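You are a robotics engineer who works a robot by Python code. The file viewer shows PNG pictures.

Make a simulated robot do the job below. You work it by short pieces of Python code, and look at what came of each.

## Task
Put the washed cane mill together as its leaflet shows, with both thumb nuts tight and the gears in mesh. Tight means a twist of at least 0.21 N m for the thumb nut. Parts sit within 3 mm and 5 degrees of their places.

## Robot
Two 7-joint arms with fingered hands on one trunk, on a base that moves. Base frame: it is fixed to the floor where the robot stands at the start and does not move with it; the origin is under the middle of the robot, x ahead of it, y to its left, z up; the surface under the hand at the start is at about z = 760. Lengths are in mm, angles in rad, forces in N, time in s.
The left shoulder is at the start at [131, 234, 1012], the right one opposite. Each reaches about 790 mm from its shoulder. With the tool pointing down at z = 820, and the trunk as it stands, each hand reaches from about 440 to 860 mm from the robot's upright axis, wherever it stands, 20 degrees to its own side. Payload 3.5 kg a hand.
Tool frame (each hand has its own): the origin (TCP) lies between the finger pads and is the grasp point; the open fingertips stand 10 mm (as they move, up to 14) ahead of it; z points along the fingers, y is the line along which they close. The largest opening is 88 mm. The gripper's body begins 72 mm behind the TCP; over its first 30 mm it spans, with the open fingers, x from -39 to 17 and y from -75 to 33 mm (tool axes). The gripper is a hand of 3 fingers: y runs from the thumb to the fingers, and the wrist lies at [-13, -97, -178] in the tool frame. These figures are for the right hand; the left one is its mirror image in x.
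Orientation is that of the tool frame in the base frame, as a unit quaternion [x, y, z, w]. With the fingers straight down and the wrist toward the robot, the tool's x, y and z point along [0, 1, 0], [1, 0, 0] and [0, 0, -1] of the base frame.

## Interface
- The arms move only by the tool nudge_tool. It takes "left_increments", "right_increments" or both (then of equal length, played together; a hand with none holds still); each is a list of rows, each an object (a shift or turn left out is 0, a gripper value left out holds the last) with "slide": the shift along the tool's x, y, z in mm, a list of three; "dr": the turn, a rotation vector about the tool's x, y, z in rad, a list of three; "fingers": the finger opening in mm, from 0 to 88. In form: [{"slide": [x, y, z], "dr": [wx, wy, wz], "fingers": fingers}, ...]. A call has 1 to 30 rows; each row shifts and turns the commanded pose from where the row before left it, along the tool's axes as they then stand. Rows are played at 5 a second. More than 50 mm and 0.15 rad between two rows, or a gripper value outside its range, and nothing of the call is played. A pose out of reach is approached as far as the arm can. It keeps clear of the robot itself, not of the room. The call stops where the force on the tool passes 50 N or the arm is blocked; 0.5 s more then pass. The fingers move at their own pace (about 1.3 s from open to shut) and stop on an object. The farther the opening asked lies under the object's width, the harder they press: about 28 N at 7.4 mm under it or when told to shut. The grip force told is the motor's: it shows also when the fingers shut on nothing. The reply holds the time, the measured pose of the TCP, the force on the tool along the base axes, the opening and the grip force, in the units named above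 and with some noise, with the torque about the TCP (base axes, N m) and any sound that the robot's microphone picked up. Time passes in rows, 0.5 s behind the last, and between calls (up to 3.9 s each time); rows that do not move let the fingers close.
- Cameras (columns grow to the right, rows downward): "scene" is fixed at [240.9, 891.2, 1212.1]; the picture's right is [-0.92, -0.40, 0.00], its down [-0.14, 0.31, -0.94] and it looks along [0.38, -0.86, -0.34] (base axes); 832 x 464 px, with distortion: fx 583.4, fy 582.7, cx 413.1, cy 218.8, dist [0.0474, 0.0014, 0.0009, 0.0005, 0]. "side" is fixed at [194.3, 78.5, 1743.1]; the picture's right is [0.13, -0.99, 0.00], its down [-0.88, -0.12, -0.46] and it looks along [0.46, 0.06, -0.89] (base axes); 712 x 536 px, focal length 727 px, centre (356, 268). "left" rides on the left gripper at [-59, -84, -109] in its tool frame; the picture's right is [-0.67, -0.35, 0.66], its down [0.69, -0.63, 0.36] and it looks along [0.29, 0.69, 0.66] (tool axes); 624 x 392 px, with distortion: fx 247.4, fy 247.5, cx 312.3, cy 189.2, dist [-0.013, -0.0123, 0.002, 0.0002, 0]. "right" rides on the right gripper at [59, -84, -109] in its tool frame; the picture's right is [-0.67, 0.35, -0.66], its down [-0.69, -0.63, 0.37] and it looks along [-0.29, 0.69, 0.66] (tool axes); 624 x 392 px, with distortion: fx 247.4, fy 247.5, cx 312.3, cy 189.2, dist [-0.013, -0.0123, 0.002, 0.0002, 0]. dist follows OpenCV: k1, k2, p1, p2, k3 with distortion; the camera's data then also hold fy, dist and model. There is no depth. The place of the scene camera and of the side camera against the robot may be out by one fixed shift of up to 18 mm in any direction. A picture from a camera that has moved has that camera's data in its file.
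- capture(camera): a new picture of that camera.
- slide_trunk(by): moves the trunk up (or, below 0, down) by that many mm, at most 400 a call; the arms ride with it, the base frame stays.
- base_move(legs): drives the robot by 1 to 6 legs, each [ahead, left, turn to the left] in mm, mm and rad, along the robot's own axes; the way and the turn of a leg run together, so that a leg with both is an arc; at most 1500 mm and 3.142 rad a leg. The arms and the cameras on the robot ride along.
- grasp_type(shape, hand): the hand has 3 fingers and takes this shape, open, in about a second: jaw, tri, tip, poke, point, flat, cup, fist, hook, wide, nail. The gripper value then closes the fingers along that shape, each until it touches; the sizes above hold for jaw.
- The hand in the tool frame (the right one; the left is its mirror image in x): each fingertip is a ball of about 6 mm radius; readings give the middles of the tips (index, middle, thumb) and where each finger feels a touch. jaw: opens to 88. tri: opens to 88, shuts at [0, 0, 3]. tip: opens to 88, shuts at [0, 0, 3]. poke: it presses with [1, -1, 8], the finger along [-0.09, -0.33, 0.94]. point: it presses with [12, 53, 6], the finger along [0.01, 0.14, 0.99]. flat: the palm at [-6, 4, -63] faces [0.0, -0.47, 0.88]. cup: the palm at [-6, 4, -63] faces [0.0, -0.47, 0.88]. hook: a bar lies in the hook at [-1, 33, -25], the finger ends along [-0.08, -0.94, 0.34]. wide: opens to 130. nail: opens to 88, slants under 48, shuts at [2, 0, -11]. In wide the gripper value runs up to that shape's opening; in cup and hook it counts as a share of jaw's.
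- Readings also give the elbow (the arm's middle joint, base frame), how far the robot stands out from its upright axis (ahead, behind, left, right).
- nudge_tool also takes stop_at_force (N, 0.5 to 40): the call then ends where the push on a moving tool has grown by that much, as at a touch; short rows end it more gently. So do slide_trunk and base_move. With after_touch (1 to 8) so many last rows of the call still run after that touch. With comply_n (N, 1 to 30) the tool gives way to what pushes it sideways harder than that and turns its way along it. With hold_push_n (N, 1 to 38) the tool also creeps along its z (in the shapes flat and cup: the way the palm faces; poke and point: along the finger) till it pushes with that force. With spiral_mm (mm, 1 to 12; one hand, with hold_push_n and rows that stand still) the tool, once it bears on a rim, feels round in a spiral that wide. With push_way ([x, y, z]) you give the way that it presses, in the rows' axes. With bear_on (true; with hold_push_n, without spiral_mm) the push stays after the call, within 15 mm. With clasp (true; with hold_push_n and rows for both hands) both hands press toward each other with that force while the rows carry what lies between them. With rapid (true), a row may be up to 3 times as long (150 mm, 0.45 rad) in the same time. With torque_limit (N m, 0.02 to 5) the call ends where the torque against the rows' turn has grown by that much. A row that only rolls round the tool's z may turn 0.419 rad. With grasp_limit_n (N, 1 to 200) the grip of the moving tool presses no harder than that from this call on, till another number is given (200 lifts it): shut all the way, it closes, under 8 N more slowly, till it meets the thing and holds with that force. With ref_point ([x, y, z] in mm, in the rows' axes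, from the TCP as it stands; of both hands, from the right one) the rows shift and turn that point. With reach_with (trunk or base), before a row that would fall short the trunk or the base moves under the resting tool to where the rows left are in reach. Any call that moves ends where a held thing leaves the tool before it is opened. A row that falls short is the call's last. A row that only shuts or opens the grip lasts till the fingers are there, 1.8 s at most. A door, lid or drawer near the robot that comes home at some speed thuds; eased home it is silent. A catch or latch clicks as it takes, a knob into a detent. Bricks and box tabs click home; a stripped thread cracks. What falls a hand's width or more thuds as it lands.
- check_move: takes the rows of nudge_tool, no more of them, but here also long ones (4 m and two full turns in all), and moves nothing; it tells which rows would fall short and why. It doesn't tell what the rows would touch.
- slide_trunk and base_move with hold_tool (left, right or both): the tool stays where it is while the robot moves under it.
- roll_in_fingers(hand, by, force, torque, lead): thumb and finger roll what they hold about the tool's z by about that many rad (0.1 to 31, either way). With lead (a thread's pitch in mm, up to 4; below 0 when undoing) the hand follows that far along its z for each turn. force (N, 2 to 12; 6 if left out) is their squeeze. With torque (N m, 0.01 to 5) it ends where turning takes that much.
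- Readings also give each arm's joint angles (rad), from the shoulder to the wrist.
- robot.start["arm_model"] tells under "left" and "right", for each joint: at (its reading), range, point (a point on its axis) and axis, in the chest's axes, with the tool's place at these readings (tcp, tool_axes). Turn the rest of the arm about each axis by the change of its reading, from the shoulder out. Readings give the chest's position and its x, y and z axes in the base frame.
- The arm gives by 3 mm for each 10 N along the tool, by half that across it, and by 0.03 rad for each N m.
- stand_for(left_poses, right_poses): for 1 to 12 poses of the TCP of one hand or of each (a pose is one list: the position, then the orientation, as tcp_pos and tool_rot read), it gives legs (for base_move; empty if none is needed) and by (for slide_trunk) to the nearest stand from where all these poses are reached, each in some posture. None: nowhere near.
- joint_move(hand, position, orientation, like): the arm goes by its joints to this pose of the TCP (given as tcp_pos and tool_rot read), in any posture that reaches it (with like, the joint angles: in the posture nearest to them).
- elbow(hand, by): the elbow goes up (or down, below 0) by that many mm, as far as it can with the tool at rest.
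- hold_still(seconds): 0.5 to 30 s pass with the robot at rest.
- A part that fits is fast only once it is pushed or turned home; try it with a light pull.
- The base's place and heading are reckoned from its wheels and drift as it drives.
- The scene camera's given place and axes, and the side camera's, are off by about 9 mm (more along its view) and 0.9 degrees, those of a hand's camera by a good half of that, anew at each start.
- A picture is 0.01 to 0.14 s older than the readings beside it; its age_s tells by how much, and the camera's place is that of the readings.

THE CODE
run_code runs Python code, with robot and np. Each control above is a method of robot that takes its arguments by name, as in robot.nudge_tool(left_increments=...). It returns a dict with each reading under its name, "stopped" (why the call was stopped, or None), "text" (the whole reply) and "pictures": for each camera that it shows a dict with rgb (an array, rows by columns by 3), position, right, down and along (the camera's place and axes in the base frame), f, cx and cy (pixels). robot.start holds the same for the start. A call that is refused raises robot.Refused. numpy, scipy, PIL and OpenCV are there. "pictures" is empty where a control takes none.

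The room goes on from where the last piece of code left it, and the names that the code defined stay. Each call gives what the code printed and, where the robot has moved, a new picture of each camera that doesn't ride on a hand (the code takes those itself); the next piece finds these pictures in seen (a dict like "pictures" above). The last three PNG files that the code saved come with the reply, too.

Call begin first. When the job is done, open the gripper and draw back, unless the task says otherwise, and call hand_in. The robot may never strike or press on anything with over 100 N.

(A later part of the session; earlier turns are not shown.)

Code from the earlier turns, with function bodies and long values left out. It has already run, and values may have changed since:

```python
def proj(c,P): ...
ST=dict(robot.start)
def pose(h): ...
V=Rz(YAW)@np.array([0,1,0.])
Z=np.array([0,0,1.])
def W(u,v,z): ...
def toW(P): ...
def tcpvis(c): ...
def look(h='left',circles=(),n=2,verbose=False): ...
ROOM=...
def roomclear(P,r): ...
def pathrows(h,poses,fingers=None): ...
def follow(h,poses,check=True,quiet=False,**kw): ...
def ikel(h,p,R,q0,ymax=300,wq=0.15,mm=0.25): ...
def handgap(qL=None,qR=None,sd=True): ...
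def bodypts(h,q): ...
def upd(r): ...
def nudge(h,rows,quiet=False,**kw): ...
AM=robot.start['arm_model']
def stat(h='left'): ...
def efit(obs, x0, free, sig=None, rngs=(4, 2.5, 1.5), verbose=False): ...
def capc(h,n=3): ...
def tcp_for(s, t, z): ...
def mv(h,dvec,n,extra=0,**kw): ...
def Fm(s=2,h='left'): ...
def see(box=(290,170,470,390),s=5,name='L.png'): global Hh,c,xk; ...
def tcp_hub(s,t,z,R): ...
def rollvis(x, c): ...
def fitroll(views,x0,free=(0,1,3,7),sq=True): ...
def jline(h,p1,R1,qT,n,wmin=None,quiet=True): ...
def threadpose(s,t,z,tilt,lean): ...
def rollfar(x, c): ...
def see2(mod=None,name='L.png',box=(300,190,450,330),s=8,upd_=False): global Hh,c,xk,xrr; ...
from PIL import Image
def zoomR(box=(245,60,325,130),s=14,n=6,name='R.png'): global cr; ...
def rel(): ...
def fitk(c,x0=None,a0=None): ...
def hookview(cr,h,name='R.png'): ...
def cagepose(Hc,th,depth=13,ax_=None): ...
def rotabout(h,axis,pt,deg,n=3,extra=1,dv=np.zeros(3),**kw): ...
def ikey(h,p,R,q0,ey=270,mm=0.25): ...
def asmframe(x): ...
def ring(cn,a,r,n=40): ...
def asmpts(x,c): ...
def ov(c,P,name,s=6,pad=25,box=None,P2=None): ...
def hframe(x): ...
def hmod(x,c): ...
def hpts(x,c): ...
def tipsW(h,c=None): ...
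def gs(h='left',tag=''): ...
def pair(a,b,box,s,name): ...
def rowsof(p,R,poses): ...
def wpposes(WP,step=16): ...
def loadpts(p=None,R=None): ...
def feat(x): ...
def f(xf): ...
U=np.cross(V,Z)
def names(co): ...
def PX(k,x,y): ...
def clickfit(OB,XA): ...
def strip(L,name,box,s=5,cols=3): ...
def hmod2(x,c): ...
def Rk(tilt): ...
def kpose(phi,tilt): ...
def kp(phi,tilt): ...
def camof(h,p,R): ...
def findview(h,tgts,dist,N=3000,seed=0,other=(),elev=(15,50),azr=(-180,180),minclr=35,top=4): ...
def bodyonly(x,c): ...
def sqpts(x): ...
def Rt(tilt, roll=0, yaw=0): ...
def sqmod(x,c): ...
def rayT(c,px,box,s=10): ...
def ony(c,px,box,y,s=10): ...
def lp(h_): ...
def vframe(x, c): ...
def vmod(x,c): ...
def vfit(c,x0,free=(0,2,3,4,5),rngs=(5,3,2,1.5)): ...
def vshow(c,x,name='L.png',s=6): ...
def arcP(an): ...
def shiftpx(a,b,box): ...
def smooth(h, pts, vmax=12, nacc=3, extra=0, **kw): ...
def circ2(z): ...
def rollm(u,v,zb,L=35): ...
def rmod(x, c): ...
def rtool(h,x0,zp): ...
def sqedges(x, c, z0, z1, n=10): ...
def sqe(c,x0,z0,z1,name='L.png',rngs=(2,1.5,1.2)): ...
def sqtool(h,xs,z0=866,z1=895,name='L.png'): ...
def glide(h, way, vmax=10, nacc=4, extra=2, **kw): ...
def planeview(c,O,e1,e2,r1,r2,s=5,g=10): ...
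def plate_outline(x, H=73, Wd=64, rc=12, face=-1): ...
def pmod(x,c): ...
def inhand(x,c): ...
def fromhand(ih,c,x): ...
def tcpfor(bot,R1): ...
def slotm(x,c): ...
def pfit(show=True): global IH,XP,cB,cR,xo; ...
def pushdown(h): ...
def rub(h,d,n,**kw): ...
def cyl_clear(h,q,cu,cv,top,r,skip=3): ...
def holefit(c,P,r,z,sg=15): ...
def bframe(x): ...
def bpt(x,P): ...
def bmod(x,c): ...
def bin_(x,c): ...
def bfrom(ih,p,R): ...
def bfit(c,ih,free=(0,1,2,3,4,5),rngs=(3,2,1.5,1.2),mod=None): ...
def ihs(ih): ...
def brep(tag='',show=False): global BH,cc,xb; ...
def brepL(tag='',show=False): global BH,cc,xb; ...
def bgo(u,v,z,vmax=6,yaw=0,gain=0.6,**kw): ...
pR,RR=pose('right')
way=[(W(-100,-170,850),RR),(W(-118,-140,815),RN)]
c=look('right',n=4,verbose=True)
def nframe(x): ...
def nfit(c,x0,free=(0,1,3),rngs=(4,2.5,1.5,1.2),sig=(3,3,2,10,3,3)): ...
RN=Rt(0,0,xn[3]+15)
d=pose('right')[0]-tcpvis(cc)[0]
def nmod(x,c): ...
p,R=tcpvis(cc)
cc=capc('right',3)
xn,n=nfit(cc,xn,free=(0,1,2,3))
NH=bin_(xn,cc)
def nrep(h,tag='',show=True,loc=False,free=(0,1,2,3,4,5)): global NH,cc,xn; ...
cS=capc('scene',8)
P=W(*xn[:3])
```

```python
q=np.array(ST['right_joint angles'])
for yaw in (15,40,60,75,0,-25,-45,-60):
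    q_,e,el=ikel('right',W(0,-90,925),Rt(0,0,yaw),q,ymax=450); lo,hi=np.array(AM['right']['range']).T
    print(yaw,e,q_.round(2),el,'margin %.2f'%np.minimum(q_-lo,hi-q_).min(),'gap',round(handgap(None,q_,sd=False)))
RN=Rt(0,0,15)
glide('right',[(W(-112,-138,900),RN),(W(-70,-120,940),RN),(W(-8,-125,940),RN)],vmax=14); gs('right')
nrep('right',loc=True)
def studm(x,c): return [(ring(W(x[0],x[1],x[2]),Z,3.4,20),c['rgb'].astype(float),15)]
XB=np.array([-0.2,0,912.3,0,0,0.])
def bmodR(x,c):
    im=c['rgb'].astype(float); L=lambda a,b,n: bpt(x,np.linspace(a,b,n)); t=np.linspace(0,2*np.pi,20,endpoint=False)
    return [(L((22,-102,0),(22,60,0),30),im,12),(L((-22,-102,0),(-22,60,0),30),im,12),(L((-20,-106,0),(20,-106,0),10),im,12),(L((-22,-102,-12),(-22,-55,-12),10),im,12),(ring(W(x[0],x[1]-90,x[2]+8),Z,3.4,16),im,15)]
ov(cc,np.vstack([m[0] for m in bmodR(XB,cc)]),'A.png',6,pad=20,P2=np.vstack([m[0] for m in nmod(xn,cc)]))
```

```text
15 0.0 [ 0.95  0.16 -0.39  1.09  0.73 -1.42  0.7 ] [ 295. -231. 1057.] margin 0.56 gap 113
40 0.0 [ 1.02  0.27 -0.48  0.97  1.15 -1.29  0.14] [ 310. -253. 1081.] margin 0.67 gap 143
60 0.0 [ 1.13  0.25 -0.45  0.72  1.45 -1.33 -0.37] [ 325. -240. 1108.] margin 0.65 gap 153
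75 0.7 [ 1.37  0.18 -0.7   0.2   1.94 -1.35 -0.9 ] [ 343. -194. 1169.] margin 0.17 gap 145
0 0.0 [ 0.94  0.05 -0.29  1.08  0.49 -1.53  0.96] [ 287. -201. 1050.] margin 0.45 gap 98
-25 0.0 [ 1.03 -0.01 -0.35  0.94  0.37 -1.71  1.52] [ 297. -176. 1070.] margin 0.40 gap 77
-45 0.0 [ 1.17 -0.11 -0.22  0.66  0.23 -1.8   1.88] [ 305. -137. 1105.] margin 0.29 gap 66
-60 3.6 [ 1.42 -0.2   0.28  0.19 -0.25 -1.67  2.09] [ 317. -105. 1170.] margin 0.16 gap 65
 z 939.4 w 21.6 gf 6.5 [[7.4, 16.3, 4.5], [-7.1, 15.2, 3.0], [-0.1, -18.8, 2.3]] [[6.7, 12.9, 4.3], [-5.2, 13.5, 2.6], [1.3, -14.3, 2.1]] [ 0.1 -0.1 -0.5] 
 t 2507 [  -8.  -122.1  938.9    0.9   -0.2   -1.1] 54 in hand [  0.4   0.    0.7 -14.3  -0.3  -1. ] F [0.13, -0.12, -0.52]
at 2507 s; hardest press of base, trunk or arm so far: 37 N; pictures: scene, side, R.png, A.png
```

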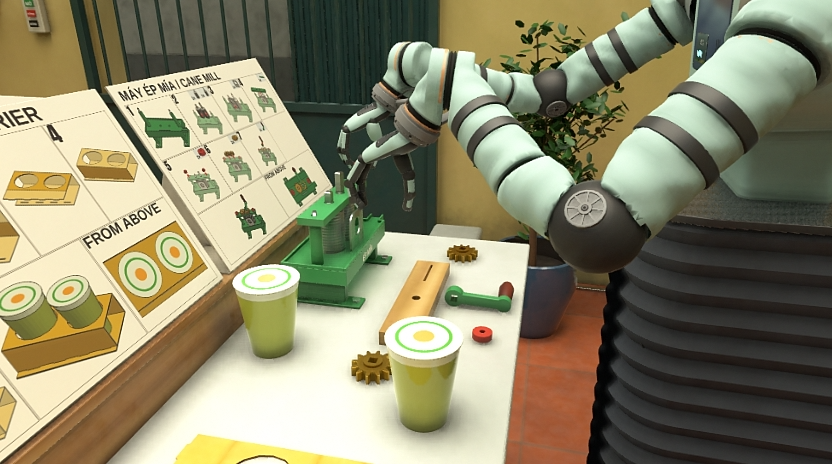

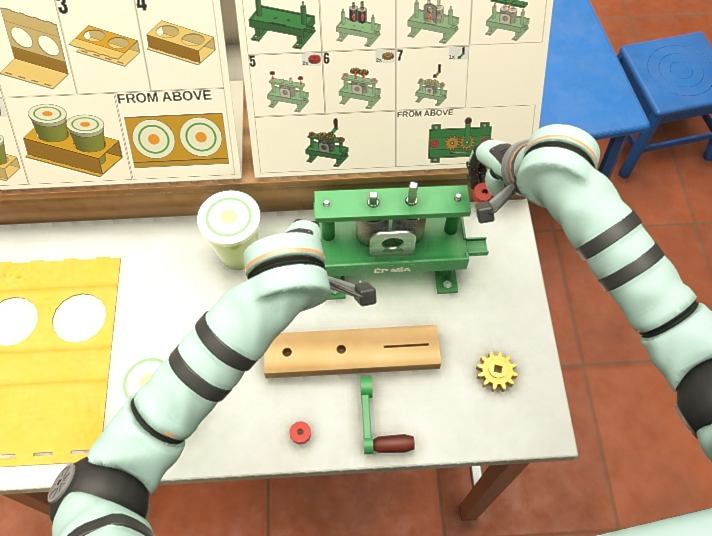

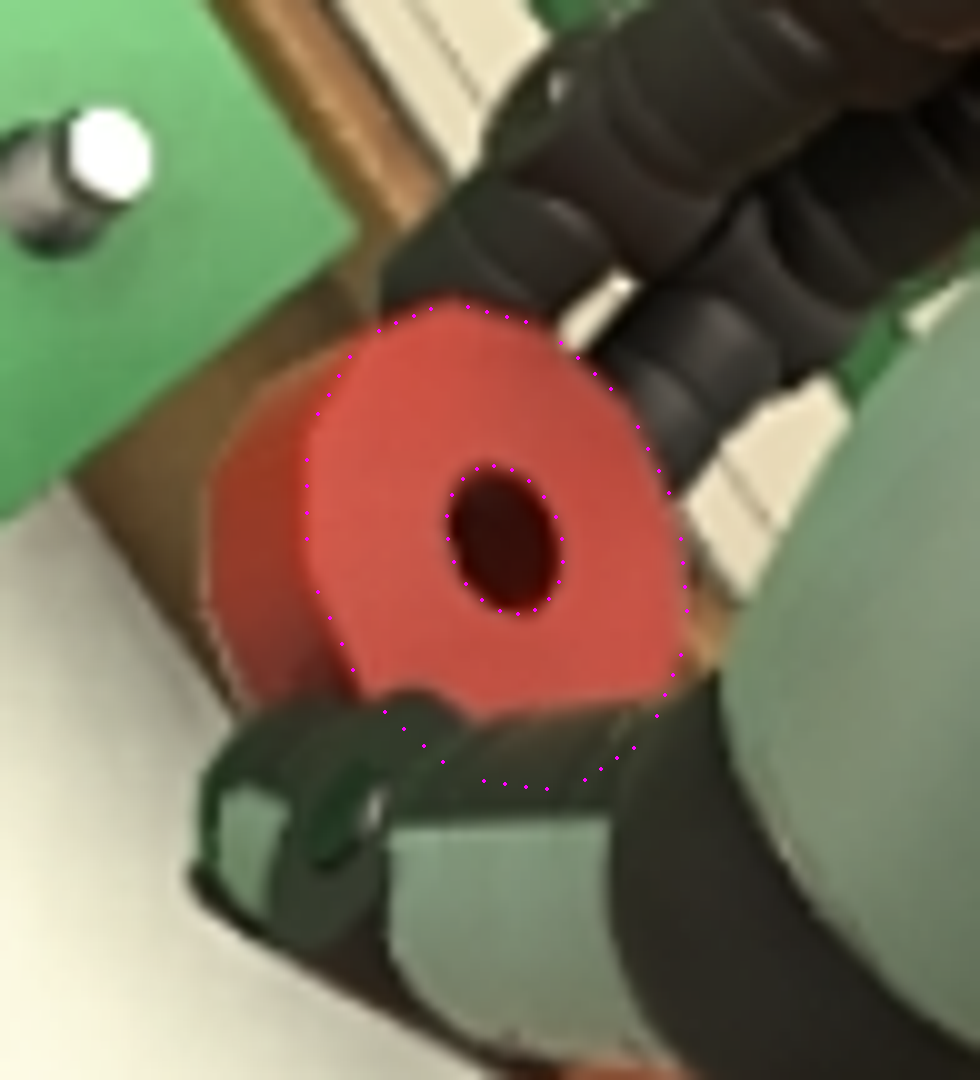

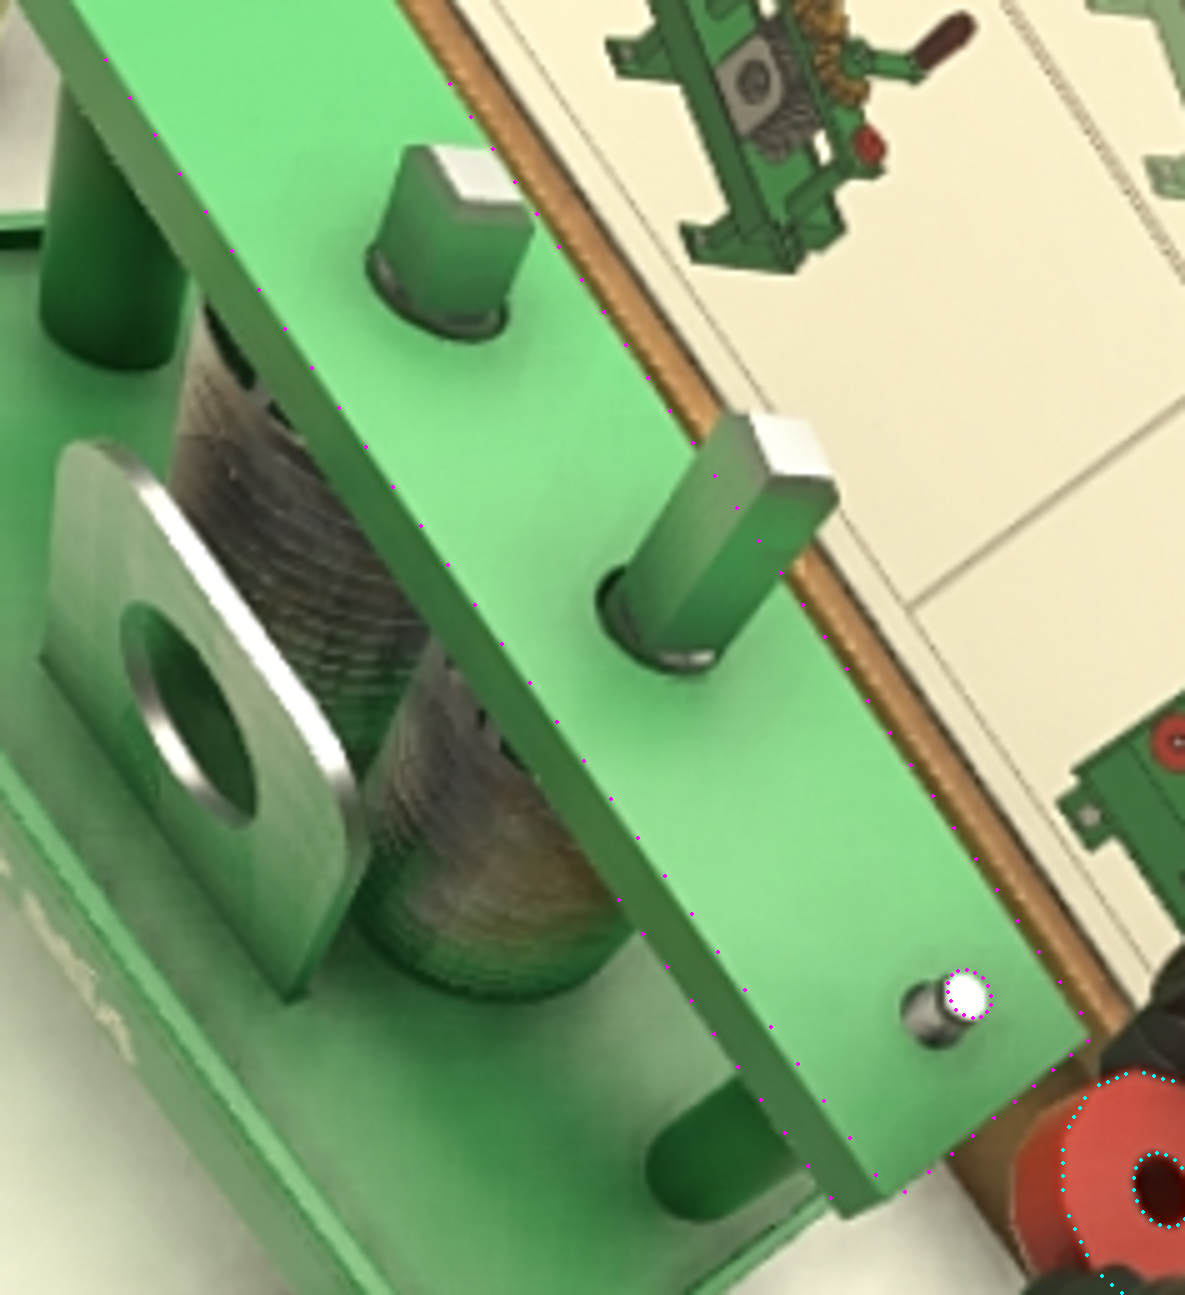

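```python
def ngo(h,u,v,z,gain=1.0,vmax=4,yaw=None,**kw):
    p,R=pose(h); O=W(*xn[:3]); T=W(xn[0]+gain*(u-xn[0]),xn[1]+gain*(v-xn[1]),z)
    Q=np.eye(3) if yaw is None else Rt(0,0,yaw)@R.T
    return glide(h,[(T+Q@(p-O),Q@R)],vmax=vmax,nacc=1,**kw)
def hyaw(h): R=pose(h)[1]; return np.degrees(np.arctan2(R[:,1]@V,R[:,1]@U))
SU=(-0.2,-90)
ngo('right',*SU,937,vmax=7,yaw=45); nrep('right',loc=True,show=False)
ngo('right',*SU,934.5,gain=0.8); nrep('right',loc=True,show=False)
for k in range(8):
    ngo('right',*SU,xn[2]-1.3,gain=0.5); nrep('right',str(k),loc=True,show=False)
    if ST['stopped'] or ST['right_mean force'][2]>1.0: break
gs('right'); nrep('right',loc=True)
ov(cc,np.vstack([m[0] for m in bmodR(XB,cc)]),'A.png',5,pad=20,P2=np.vstack([m[0] for m in nmod(xn,cc)]))
```

```text
t 2509 [  2.1 -88.8 937.1  31.7   0.2  -0.1] 56 in hand [  0.6   0.    0.6 -13.    0.2  -0.2] F [-0.44, -0.07, -0.11]
 t 2510 [  0.3 -90.6 935.4  31.2   0.5   0.2] 55 in hand [  0.9  -0.6  -0.1 -13.6   0.5   0. ] F [-0.13, -0.13, 0.06]
0 t 2511 [  0.7 -89.2 933.   32.5   0.1  -1.2] 58 in hand [  0.2   0.4   1.  -12.2   0.1  -1.3] F [0.21, -0.01, 0.31]
1 t 2512 [  0.2 -90.2 930.7  33.3  -0.3  -0.8] 56 in hand [  0.    0.7   1.3 -11.3  -0.2  -1. ] F [-0.38, -0.04, -0.23]
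2 t 2513 [  1.2 -89.2 929.5  32.2  -0.9  -2.2] 58 in hand [ -0.1   0.9   1.5 -12.5  -0.9  -2.3] F [-0.0, -0.26, 0.22]
3 t 2514 [  0.2 -89.5 929.5  32.5  -0.6  -2.3] 57 in hand [ -0.1   0.9   1.3 -12.1  -0.6  -2.5] F [0.39, -0.26, 1.29]
 z 930.5 w 22.0 gf 6.4 [[7.4, 16.3, 4.5], [-7.1, 15.2, 3.0], [-0.1, -18.8, 2.3]] [[6.0, 11.5, 4.3], [-5.1, 13.7, 3.4], [0.1, -15.0, 2.1]] [ 0.4 -0.3  1.3] 
 t 2514 [  0.  -89.5 929.6  32.1  -0.6  -2.2] 57 in hand [ -0.    0.8   1.2 -12.4  -0.6  -2.4] F [0.39, -0.26, 1.29]
at 2514 s; hardest press of base, trunk or arm so far: 37 N; pictures: scene, side, R.png, A.png
```

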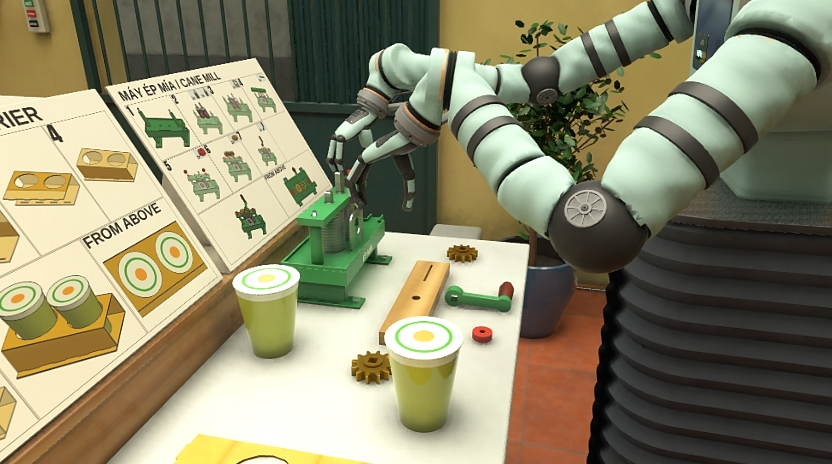

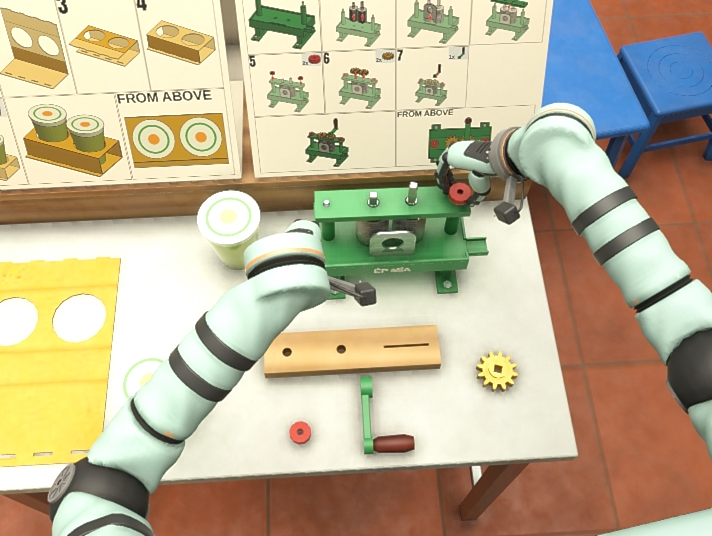

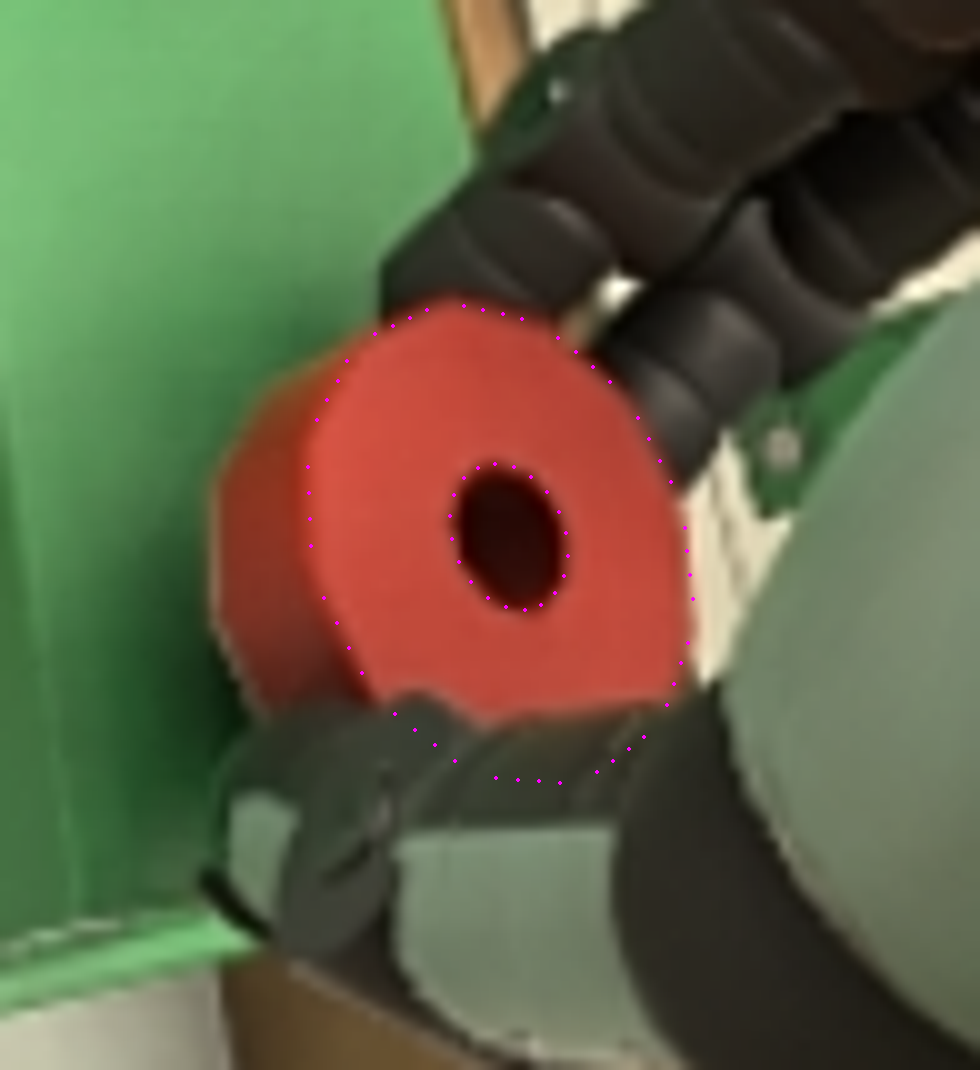

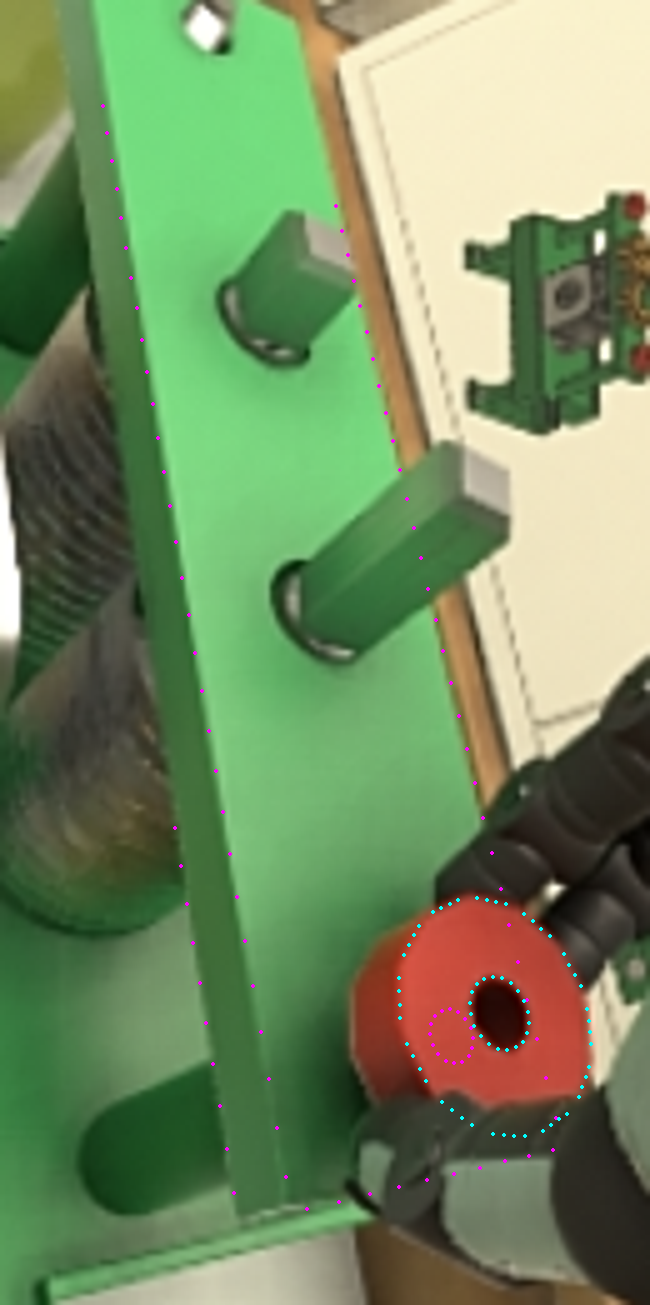

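```python
for d in (1.5*U,-3*U,1.5*U+1.5*V,-3*V,1.5*V):
    mv('right',d,2,extra=3); F=np.array(ST['right_mean force']); print(toW(pose('right')[0]),np.round([F@U,F@V,F[2]],1))
nrep('right',loc=True,show=False)
p,R=pose('right'); O=p+R@np.array([0.2,0.2,0])
rotabout('right',Z,O,-80,n=12,extra=3,hold_push_n=2); gs('right'); print(ST['right_torque'],hyaw('right'),toW(pose('right')[0]))
nrep('right',loc=True)
```

```text
[  0.16 -92.66 929.  ] [-0.4 -0.6  1.6]
[ -3.35 -93.18 930.7 ] [ 0.2 -0.1  0.5]
[ -2.51 -90.49 930.8 ] [-0.1  0.1 -0.2]
[ -1.41 -93.73 930.3 ] [ 0.1 -0.   0. ]
[ -1.45 -93.41 928.9 ] [-0.1 -0.2  1. ]
 t 2520 [ -0.3 -90.3 929.8  34.3  -0.8  -1.3] 57 in hand [  0.3   0.6   0.7 -10.3  -0.8  -1.5] F [-0.04, -0.23, 1.04]
 z 928.8 w 22.2 gf 8.4 [[6.6, 15.9, 3.7], [-6.6, 15.8, 3.7], [-0.3, -19.0, 1.9]] [[5.9, 11.6, 2.8], [-5.5, 12.0, 3.1], [0.6, -14.9, 1.7]] [0.3 0.4 1.3] 
[0.041, 0.018, 0.0] -35.417735961767896 [ -1.55 -92.98 928.8 ]
 t 2523 [ -2.2 -90.5 931.5 -46.6   0.3  -1.1] 56 in hand [  1.5  -0.6  -0.8 -11.2   0.5  -1.3] F [0.3, 0.43, 1.26]
at 2523 s; hardest press of base, trunk or arm so far: 37 N; pictures: scene, side, R.png
```

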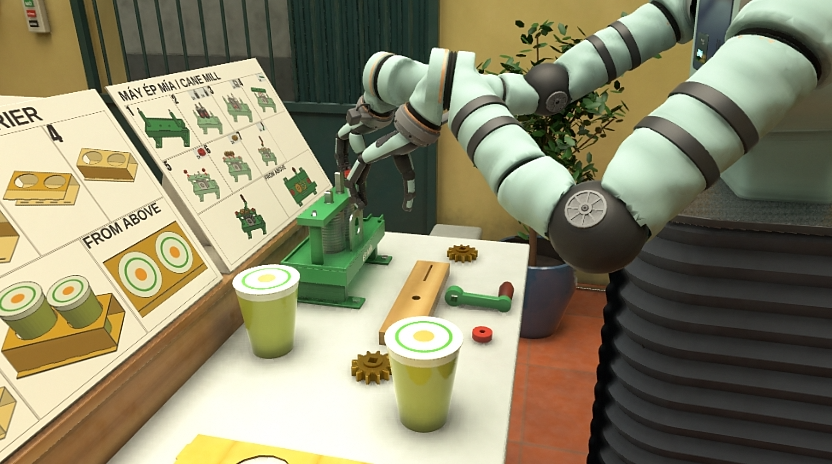

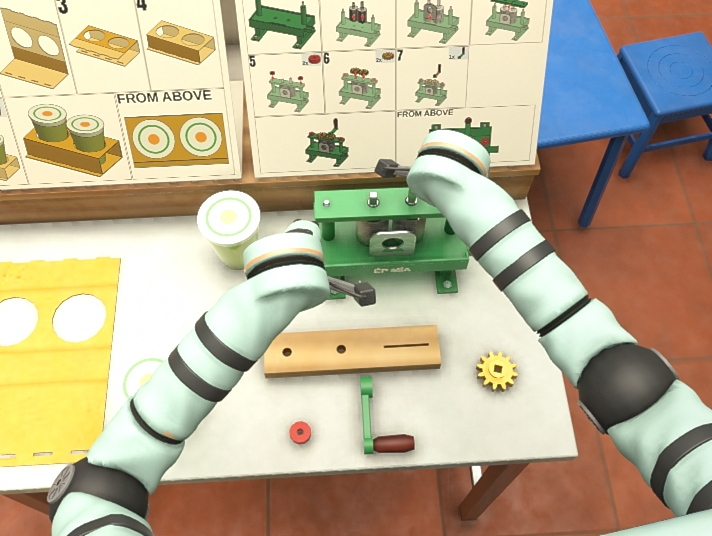

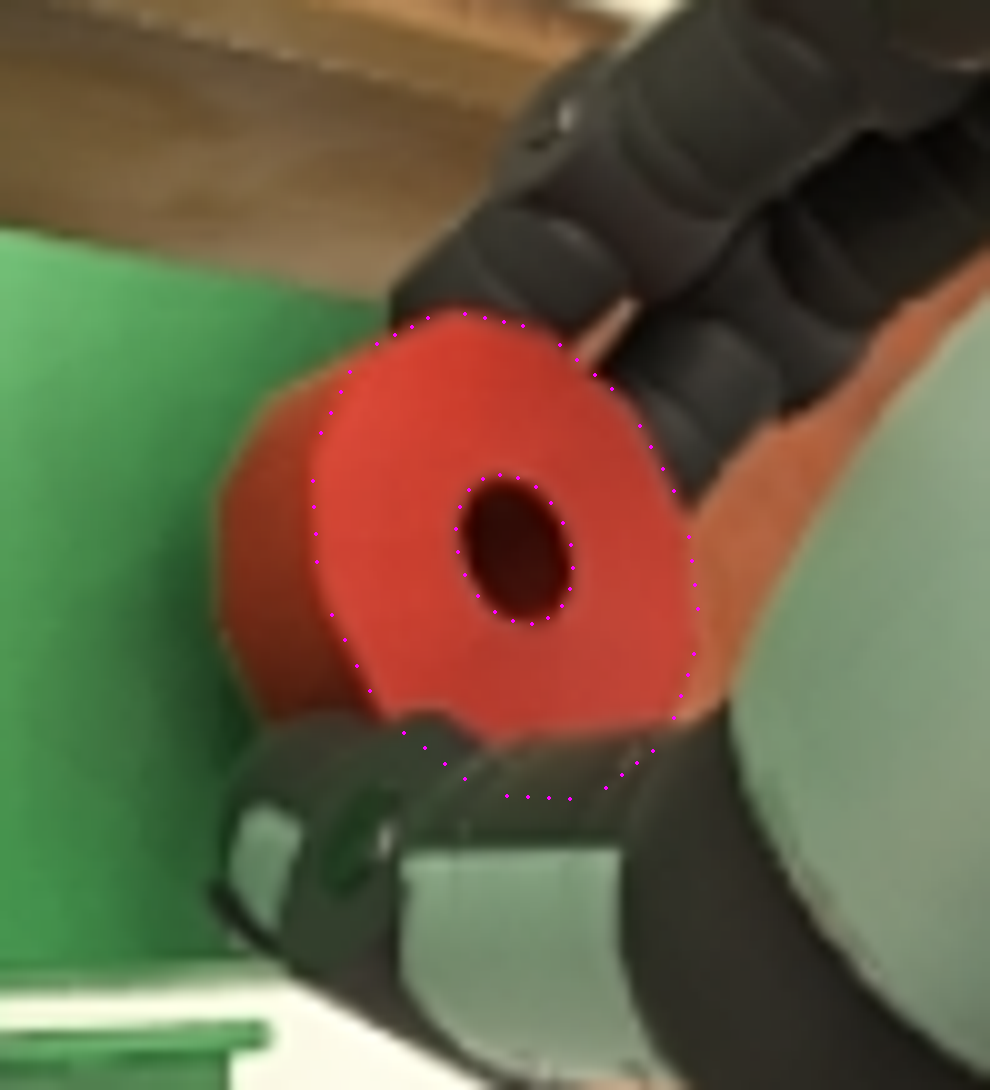

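```python
qR=np.array(ST['right_joint angles']); oth=[]
for yaw in (-35,0,45):
    q_,e,el=ikel('right',W(0,-90,925),Rt(0,0,yaw),qR,ymax=450); oth+=bodypts('right',q_)[:14]
ROOM['leaflets']=((70,-235,765),(330,720,1125))
res=findview('left',[W(0,-90,920)],150,N=9000,other=oth,elev=(-2,10),azr=(-50,10),minclr=14,top=6)
print('--'); res2=findview('left',[W(0,-90,920)],185,N=6000,other=oth,elev=(-2,10),azr=(-50,10),minclr=16,top=4)
```

```text
[-102. -126.  885.] rot 129 clr 16 az -45 el 8 [ 0.57  0.06 -0.49  1.05  1.71 -0.7   1.66] [202. 227. 972.]
[-104. -123.  896.] rot 131 clr 17 az -49 el 8 [ 0.59  0.08 -0.5   1.02  1.91 -0.77  1.58] [210. 232. 977.]
[-102. -126.  890.] rot 135 clr 22 az -47 el 7 [ 0.57  0.07 -0.52  1.09  1.71 -0.69  1.82] [203. 232. 972.]
[ -98. -132.  892.] rot 138 clr 20 az -44 el 6 [ 0.56  0.06 -0.54  1.08  1.73 -0.59  1.78] [201. 228. 971.]
[ -96. -137.  912.] rot 141 clr 20 az -44 el 8 [ 0.56  0.03 -0.51  1.06  1.91 -0.59  1.57] [199. 219. 971.]
[ -94. -133.  923.] rot 143 clr 23 az -47 el 8 [ 0.55 -0.03 -0.38  1.02  1.95 -0.73  1.53] [195. 206. 970.]
--
[-68.  -7. 905.] rot 58 clr 16 az 5 el 0 [ 0.7   0.1  -1.05  1.25 -0.46 -1.69  2.38] [227. 225. 989.]
[-89.  -9. 869.] rot 60 clr 17 az 4 el 7 [ 0.48 -0.09 -0.7   1.29 -0.57 -1.53  2.39] [168. 183. 959.]
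[-84.  -1. 899.] rot 60 clr 22 az 7 el 4 [ 0.63  0.01 -0.92  1.25 -0.45 -1.79  2.45] [207. 202. 977.]
[-88. -26. 867.] rot 62 clr 17 az 10 el 7 [ 0.55 -0.11 -0.76  1.2  -0.51 -1.6   2.53] [183. 174. 969.]
at 2523 s; hardest press of base, trunk or arm so far: 37 N; pictures: none, as the robot has not moved
```

```python
upd(robot.grasp_type(shape='tri',hand='left')); nudge('left',[{'fingers':10},{},{}],quiet=True)
Ro=Rt(44,0,-22); Po=W(-72,-8,905); C,Cr=camof('left',Po,Ro); print(toW(C))
q=np.array(ST['left_joint angles']); q_,e,el=ikel('left',Po,Ro,q,ymax=450); print(e,el,q_.round(2),min(roomclear(P,r) for P,r in bodypts('left',q_)),handgap(q_,sd=False))
for yaw in (-40,0,45):
    qq,e,el=ikel('right',W(0,-90,925),Rt(0,0,yaw),qR,ymax=450); print(yaw,round(handgap(q_,qq,sd=False)))
r=follow('left',[(W(-115,50,915),Rt(44,0,-15)),(Po,Ro)],quiet=True); nudge('left',[{},{}],quiet=True); stat('left')
cL=capc('left',5); ov(cL,np.vstack([ring(W(0,-90,920.3),Z,4,16),ring(W(0,-90,912.3),Z,4,16)]),'L.png',16,pad=35)
```

```text
[-222.85  -10.43  928.65]
0.0 [200. 326. 985.] [ 0.55  0.41 -0.85  1.58 -0.45 -0.65  1.46] (np.float64(17.807711299114416), 'plateM') 31.31916307997122
-40 29
0 30
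45 69
left B [561.4  22.7 905.8] q [ 0.55  0.41 -0.85  1.6  -0.44 -0.68  1.45] elb [199. 326. 982.] clr (np.float64(21.586382488501826), 'plateM') w 10.3
at 2529 s; hardest press of base, trunk or arm so far: 37 N; pictures: scene, side, L.png
```

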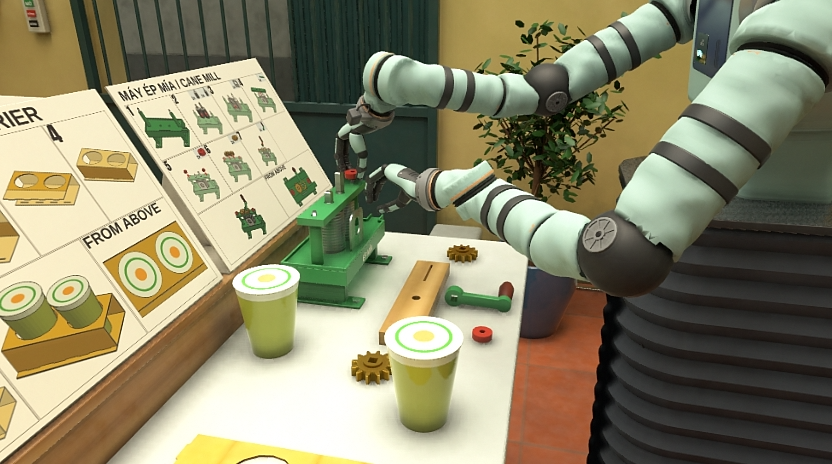

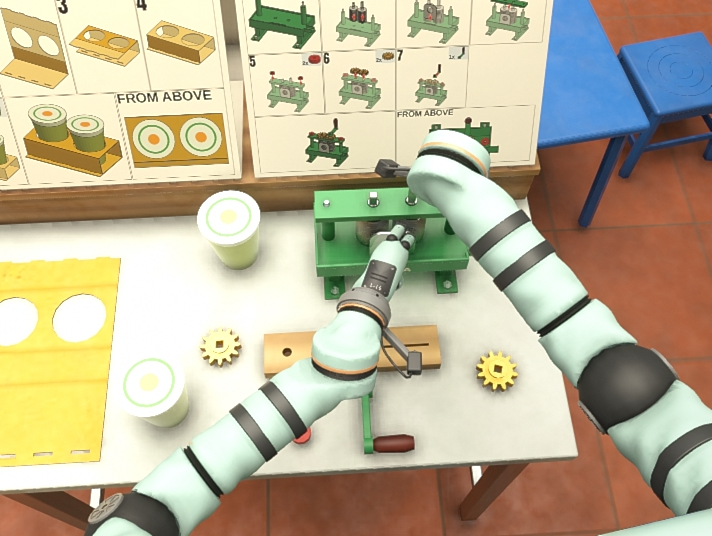

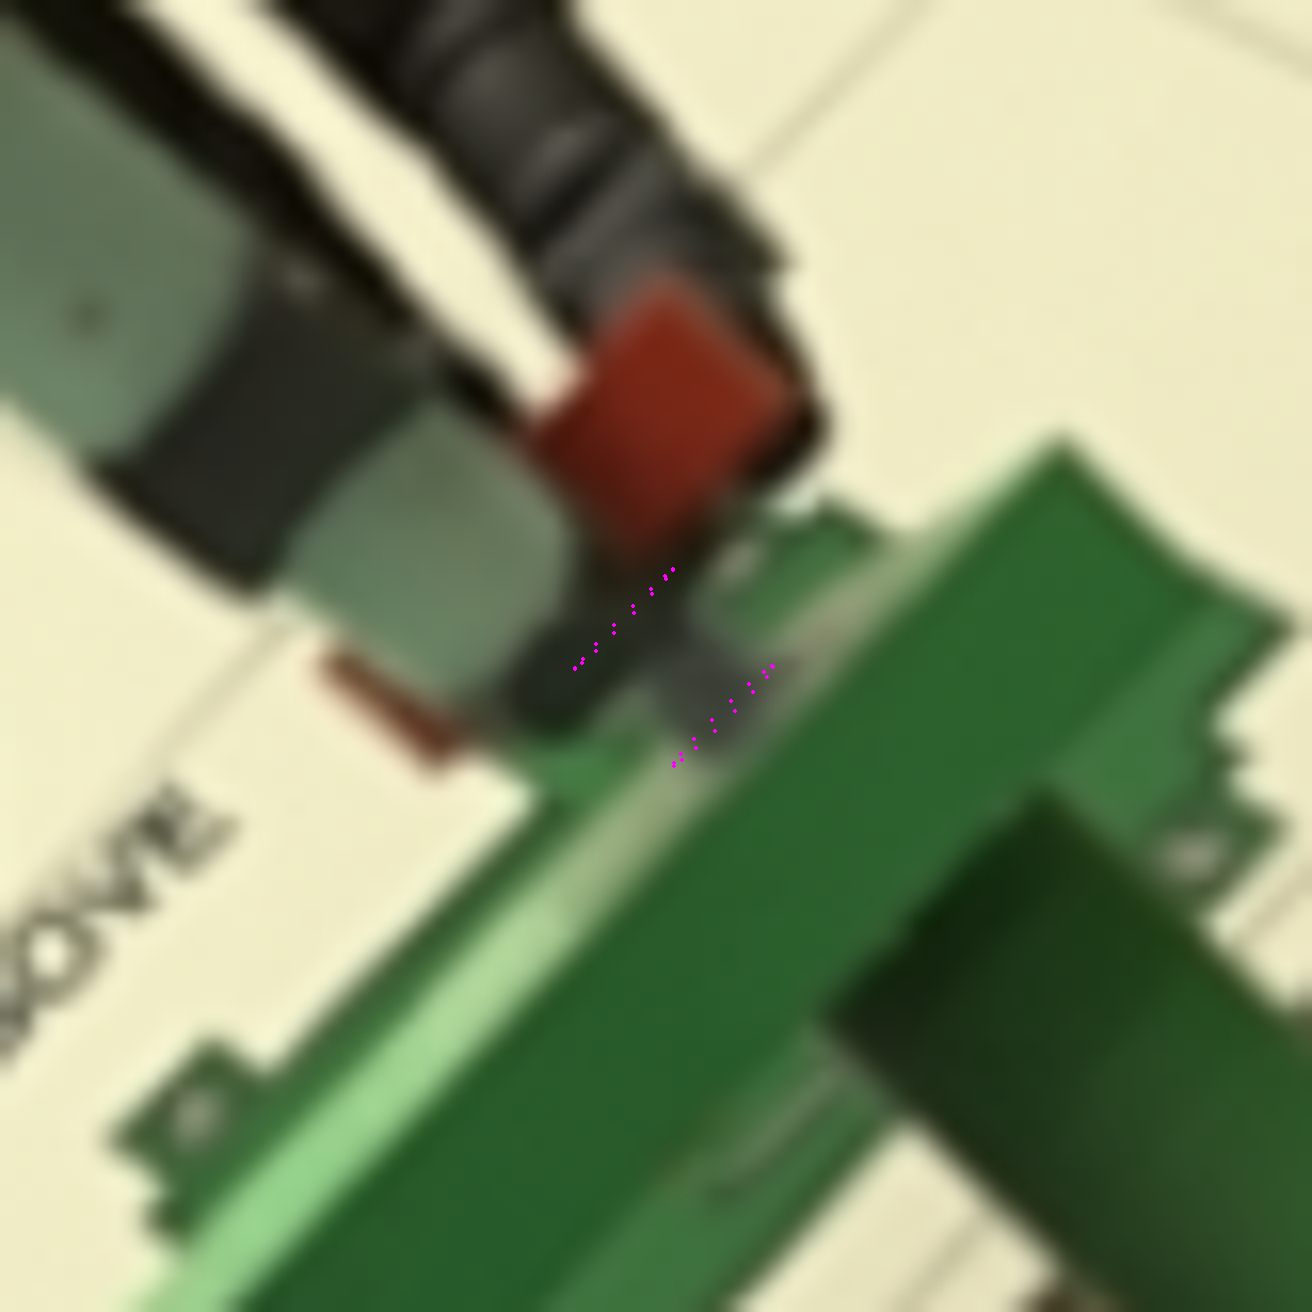

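```python
def sideview(c,P,r=22,z0=908,z1=938,s=22,g=5):
    d=P-c['position']; d[2]=0; d/=np.linalg.norm(d); e=np.cross(d,Z); return planeview(c,np.r_[P[:2],0],e,-Z,(-r,r),(-z1,-z0),s,g)
im0=sideview(cL,W(0,-90,920))
p,R=pose('right'); O=p+R@np.array([0.2,0.2,0])
rotabout('right',Z,O,65,n=10,extra=3,hold_push_n=2); gs('right'); print(ST['right_torque'],hyaw('right'),toW(pose('right')[0]))
nrep('right',loc=True,show=False)
cL=capc('left',6); cS=capc('scene',10)
Image.fromarray(np.vstack([im0,sideview(cL,W(0,-90,920))])).save('L.png'); Image.fromarray(sideview(cS,W(0,-90,920),z0=900,z1=945)).save('S.png')
```

```text
z 928.6 w 20.7 gf 9.4 [[7.5, 15.9, 3.8], [-7.9, 14.8, 3.0], [-0.1, -19.1, 3.6]] [[6.9, 12.1, 4.6], [-5.4, 11.8, 2.7], [0.9, -14.6, 2.7]] [0.2 0.1 2.2] 
[0.02, -0.001, 0.01] 29.567386749889543 [ -1.94 -93.3  928.6 ]
 t 2532 [ -1.4 -91.  930.3  19.6  -2.5  -1.8] 57 in hand [  1.2   0.1   0.  -10.   -2.3  -1.8] F [0.16, 0.08, 2.25]
at 2532 s; hardest press of base, trunk or arm so far: 37 N; pictures: scene, side, L.png, S.png
```

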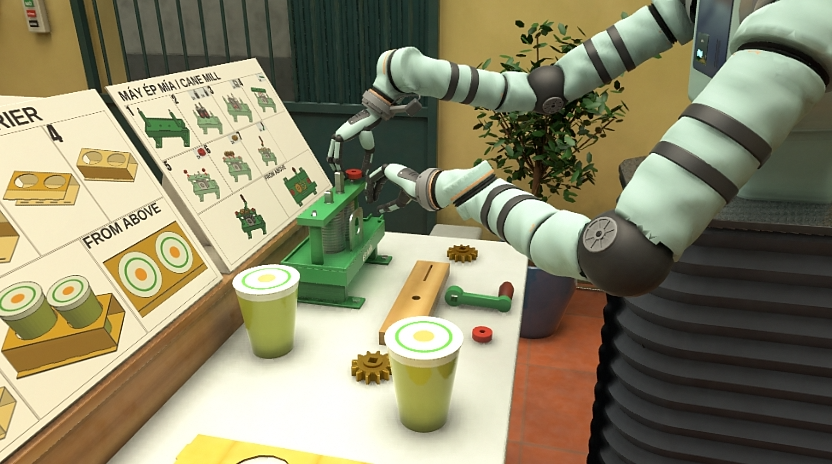

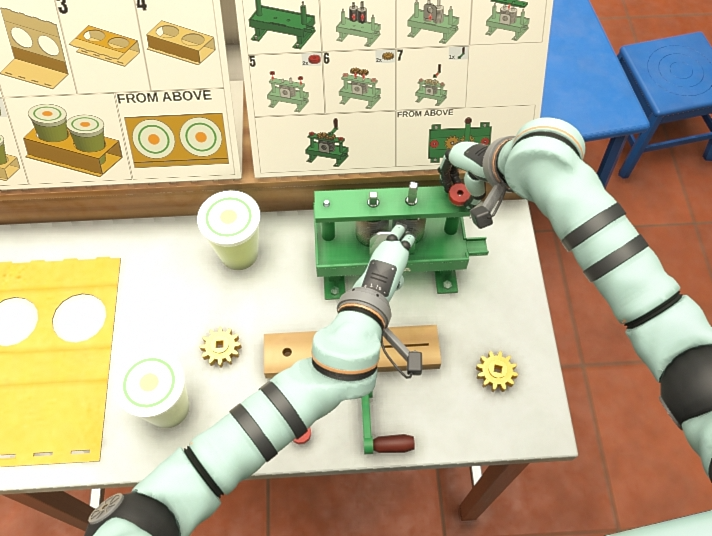

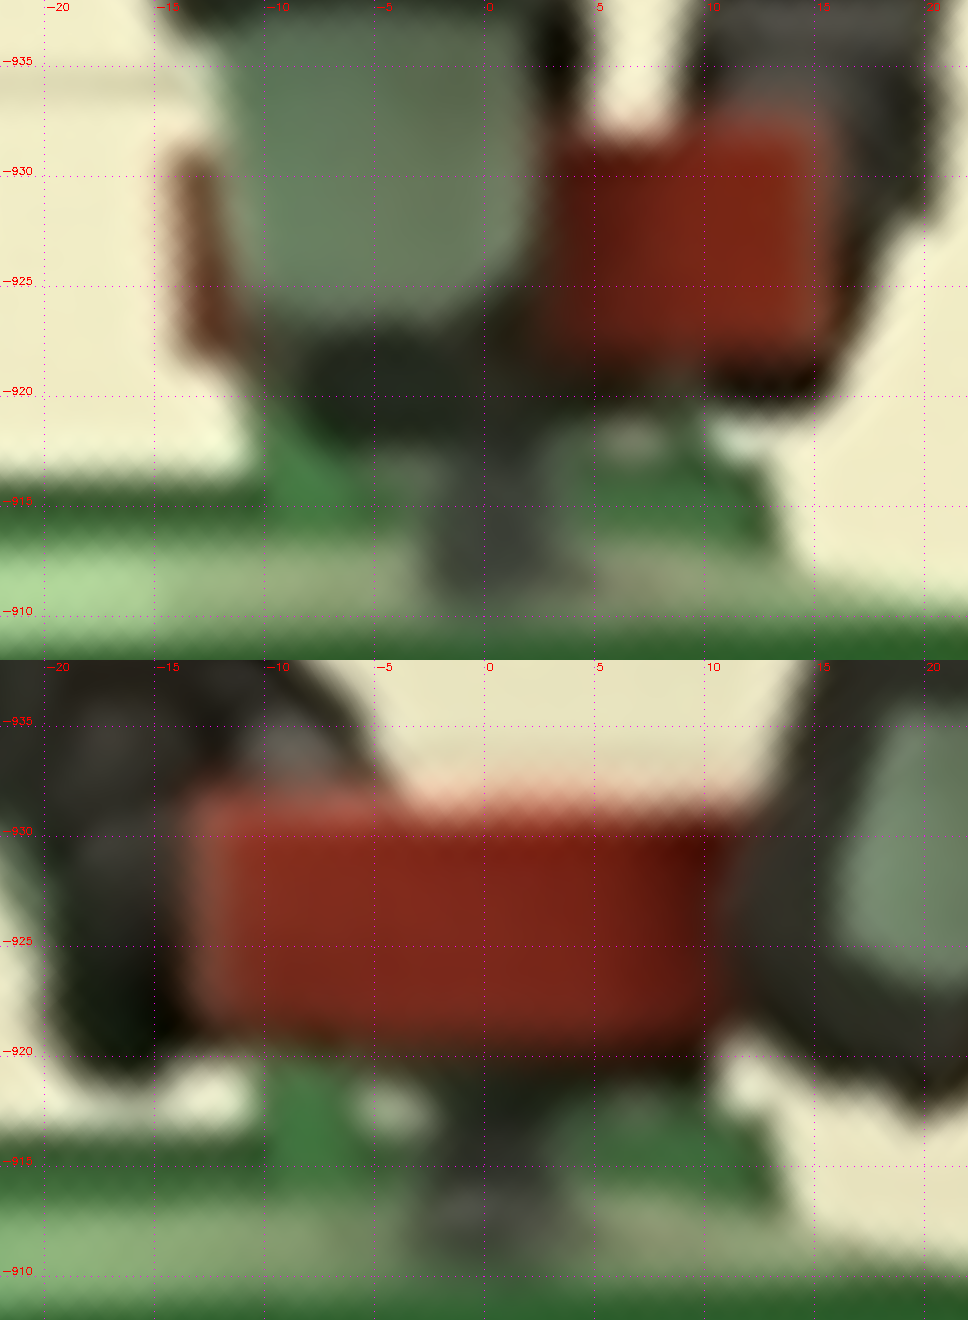

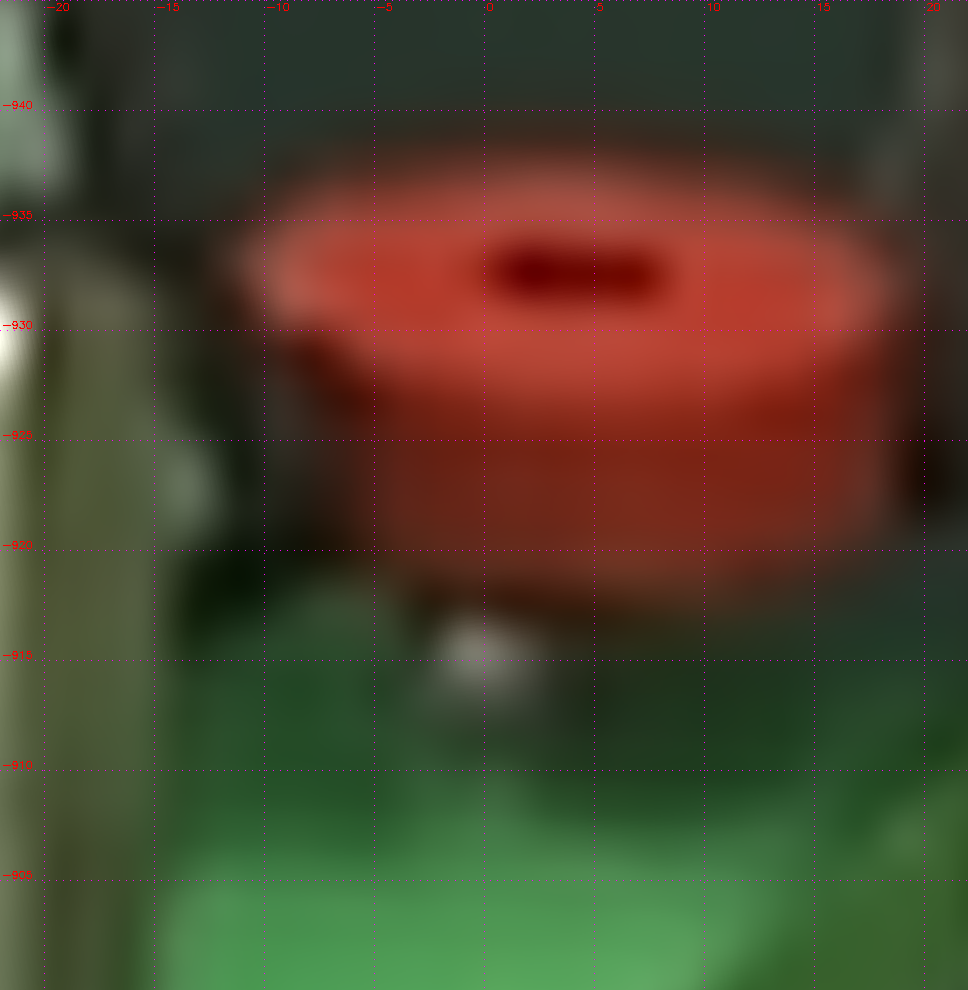

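```python
for k in range(4):
    d=np.array([SU[0]-xn[0],SU[1]-xn[1]]); d=d*min(1,1.5/np.linalg.norm(d))
    mv('right',d[0]*U+d[1]*V,3,extra=4,hold_push_n=2); nrep('right',str(k),loc=True,show=False); print('   ',toW(pose('right')[0]))
    if np.hypot(xn[0]-SU[0],xn[1]-SU[1])<0.5: break
cL=capc('left',6); cS=capc('scene',10)
Image.fromarray(np.vstack([sideview(cL,W(0,-90,920)),sideview(cS,W(0,-90,920),z0=905,z1=940)])).save('L.png')
```

```text
0 t 2533 [ -0.5 -89.8 930.   19.1  -2.7  -2.7] 57 in hand [  1.    0.    0.2 -10.4  -2.4  -2.8] F [-0.25, -0.63, 1.92]
    [ -1.7  -92.74 929.5 ]
at 2533 s; hardest press of base, trunk or arm so far: 37 N; pictures: scene, side, L.png
```

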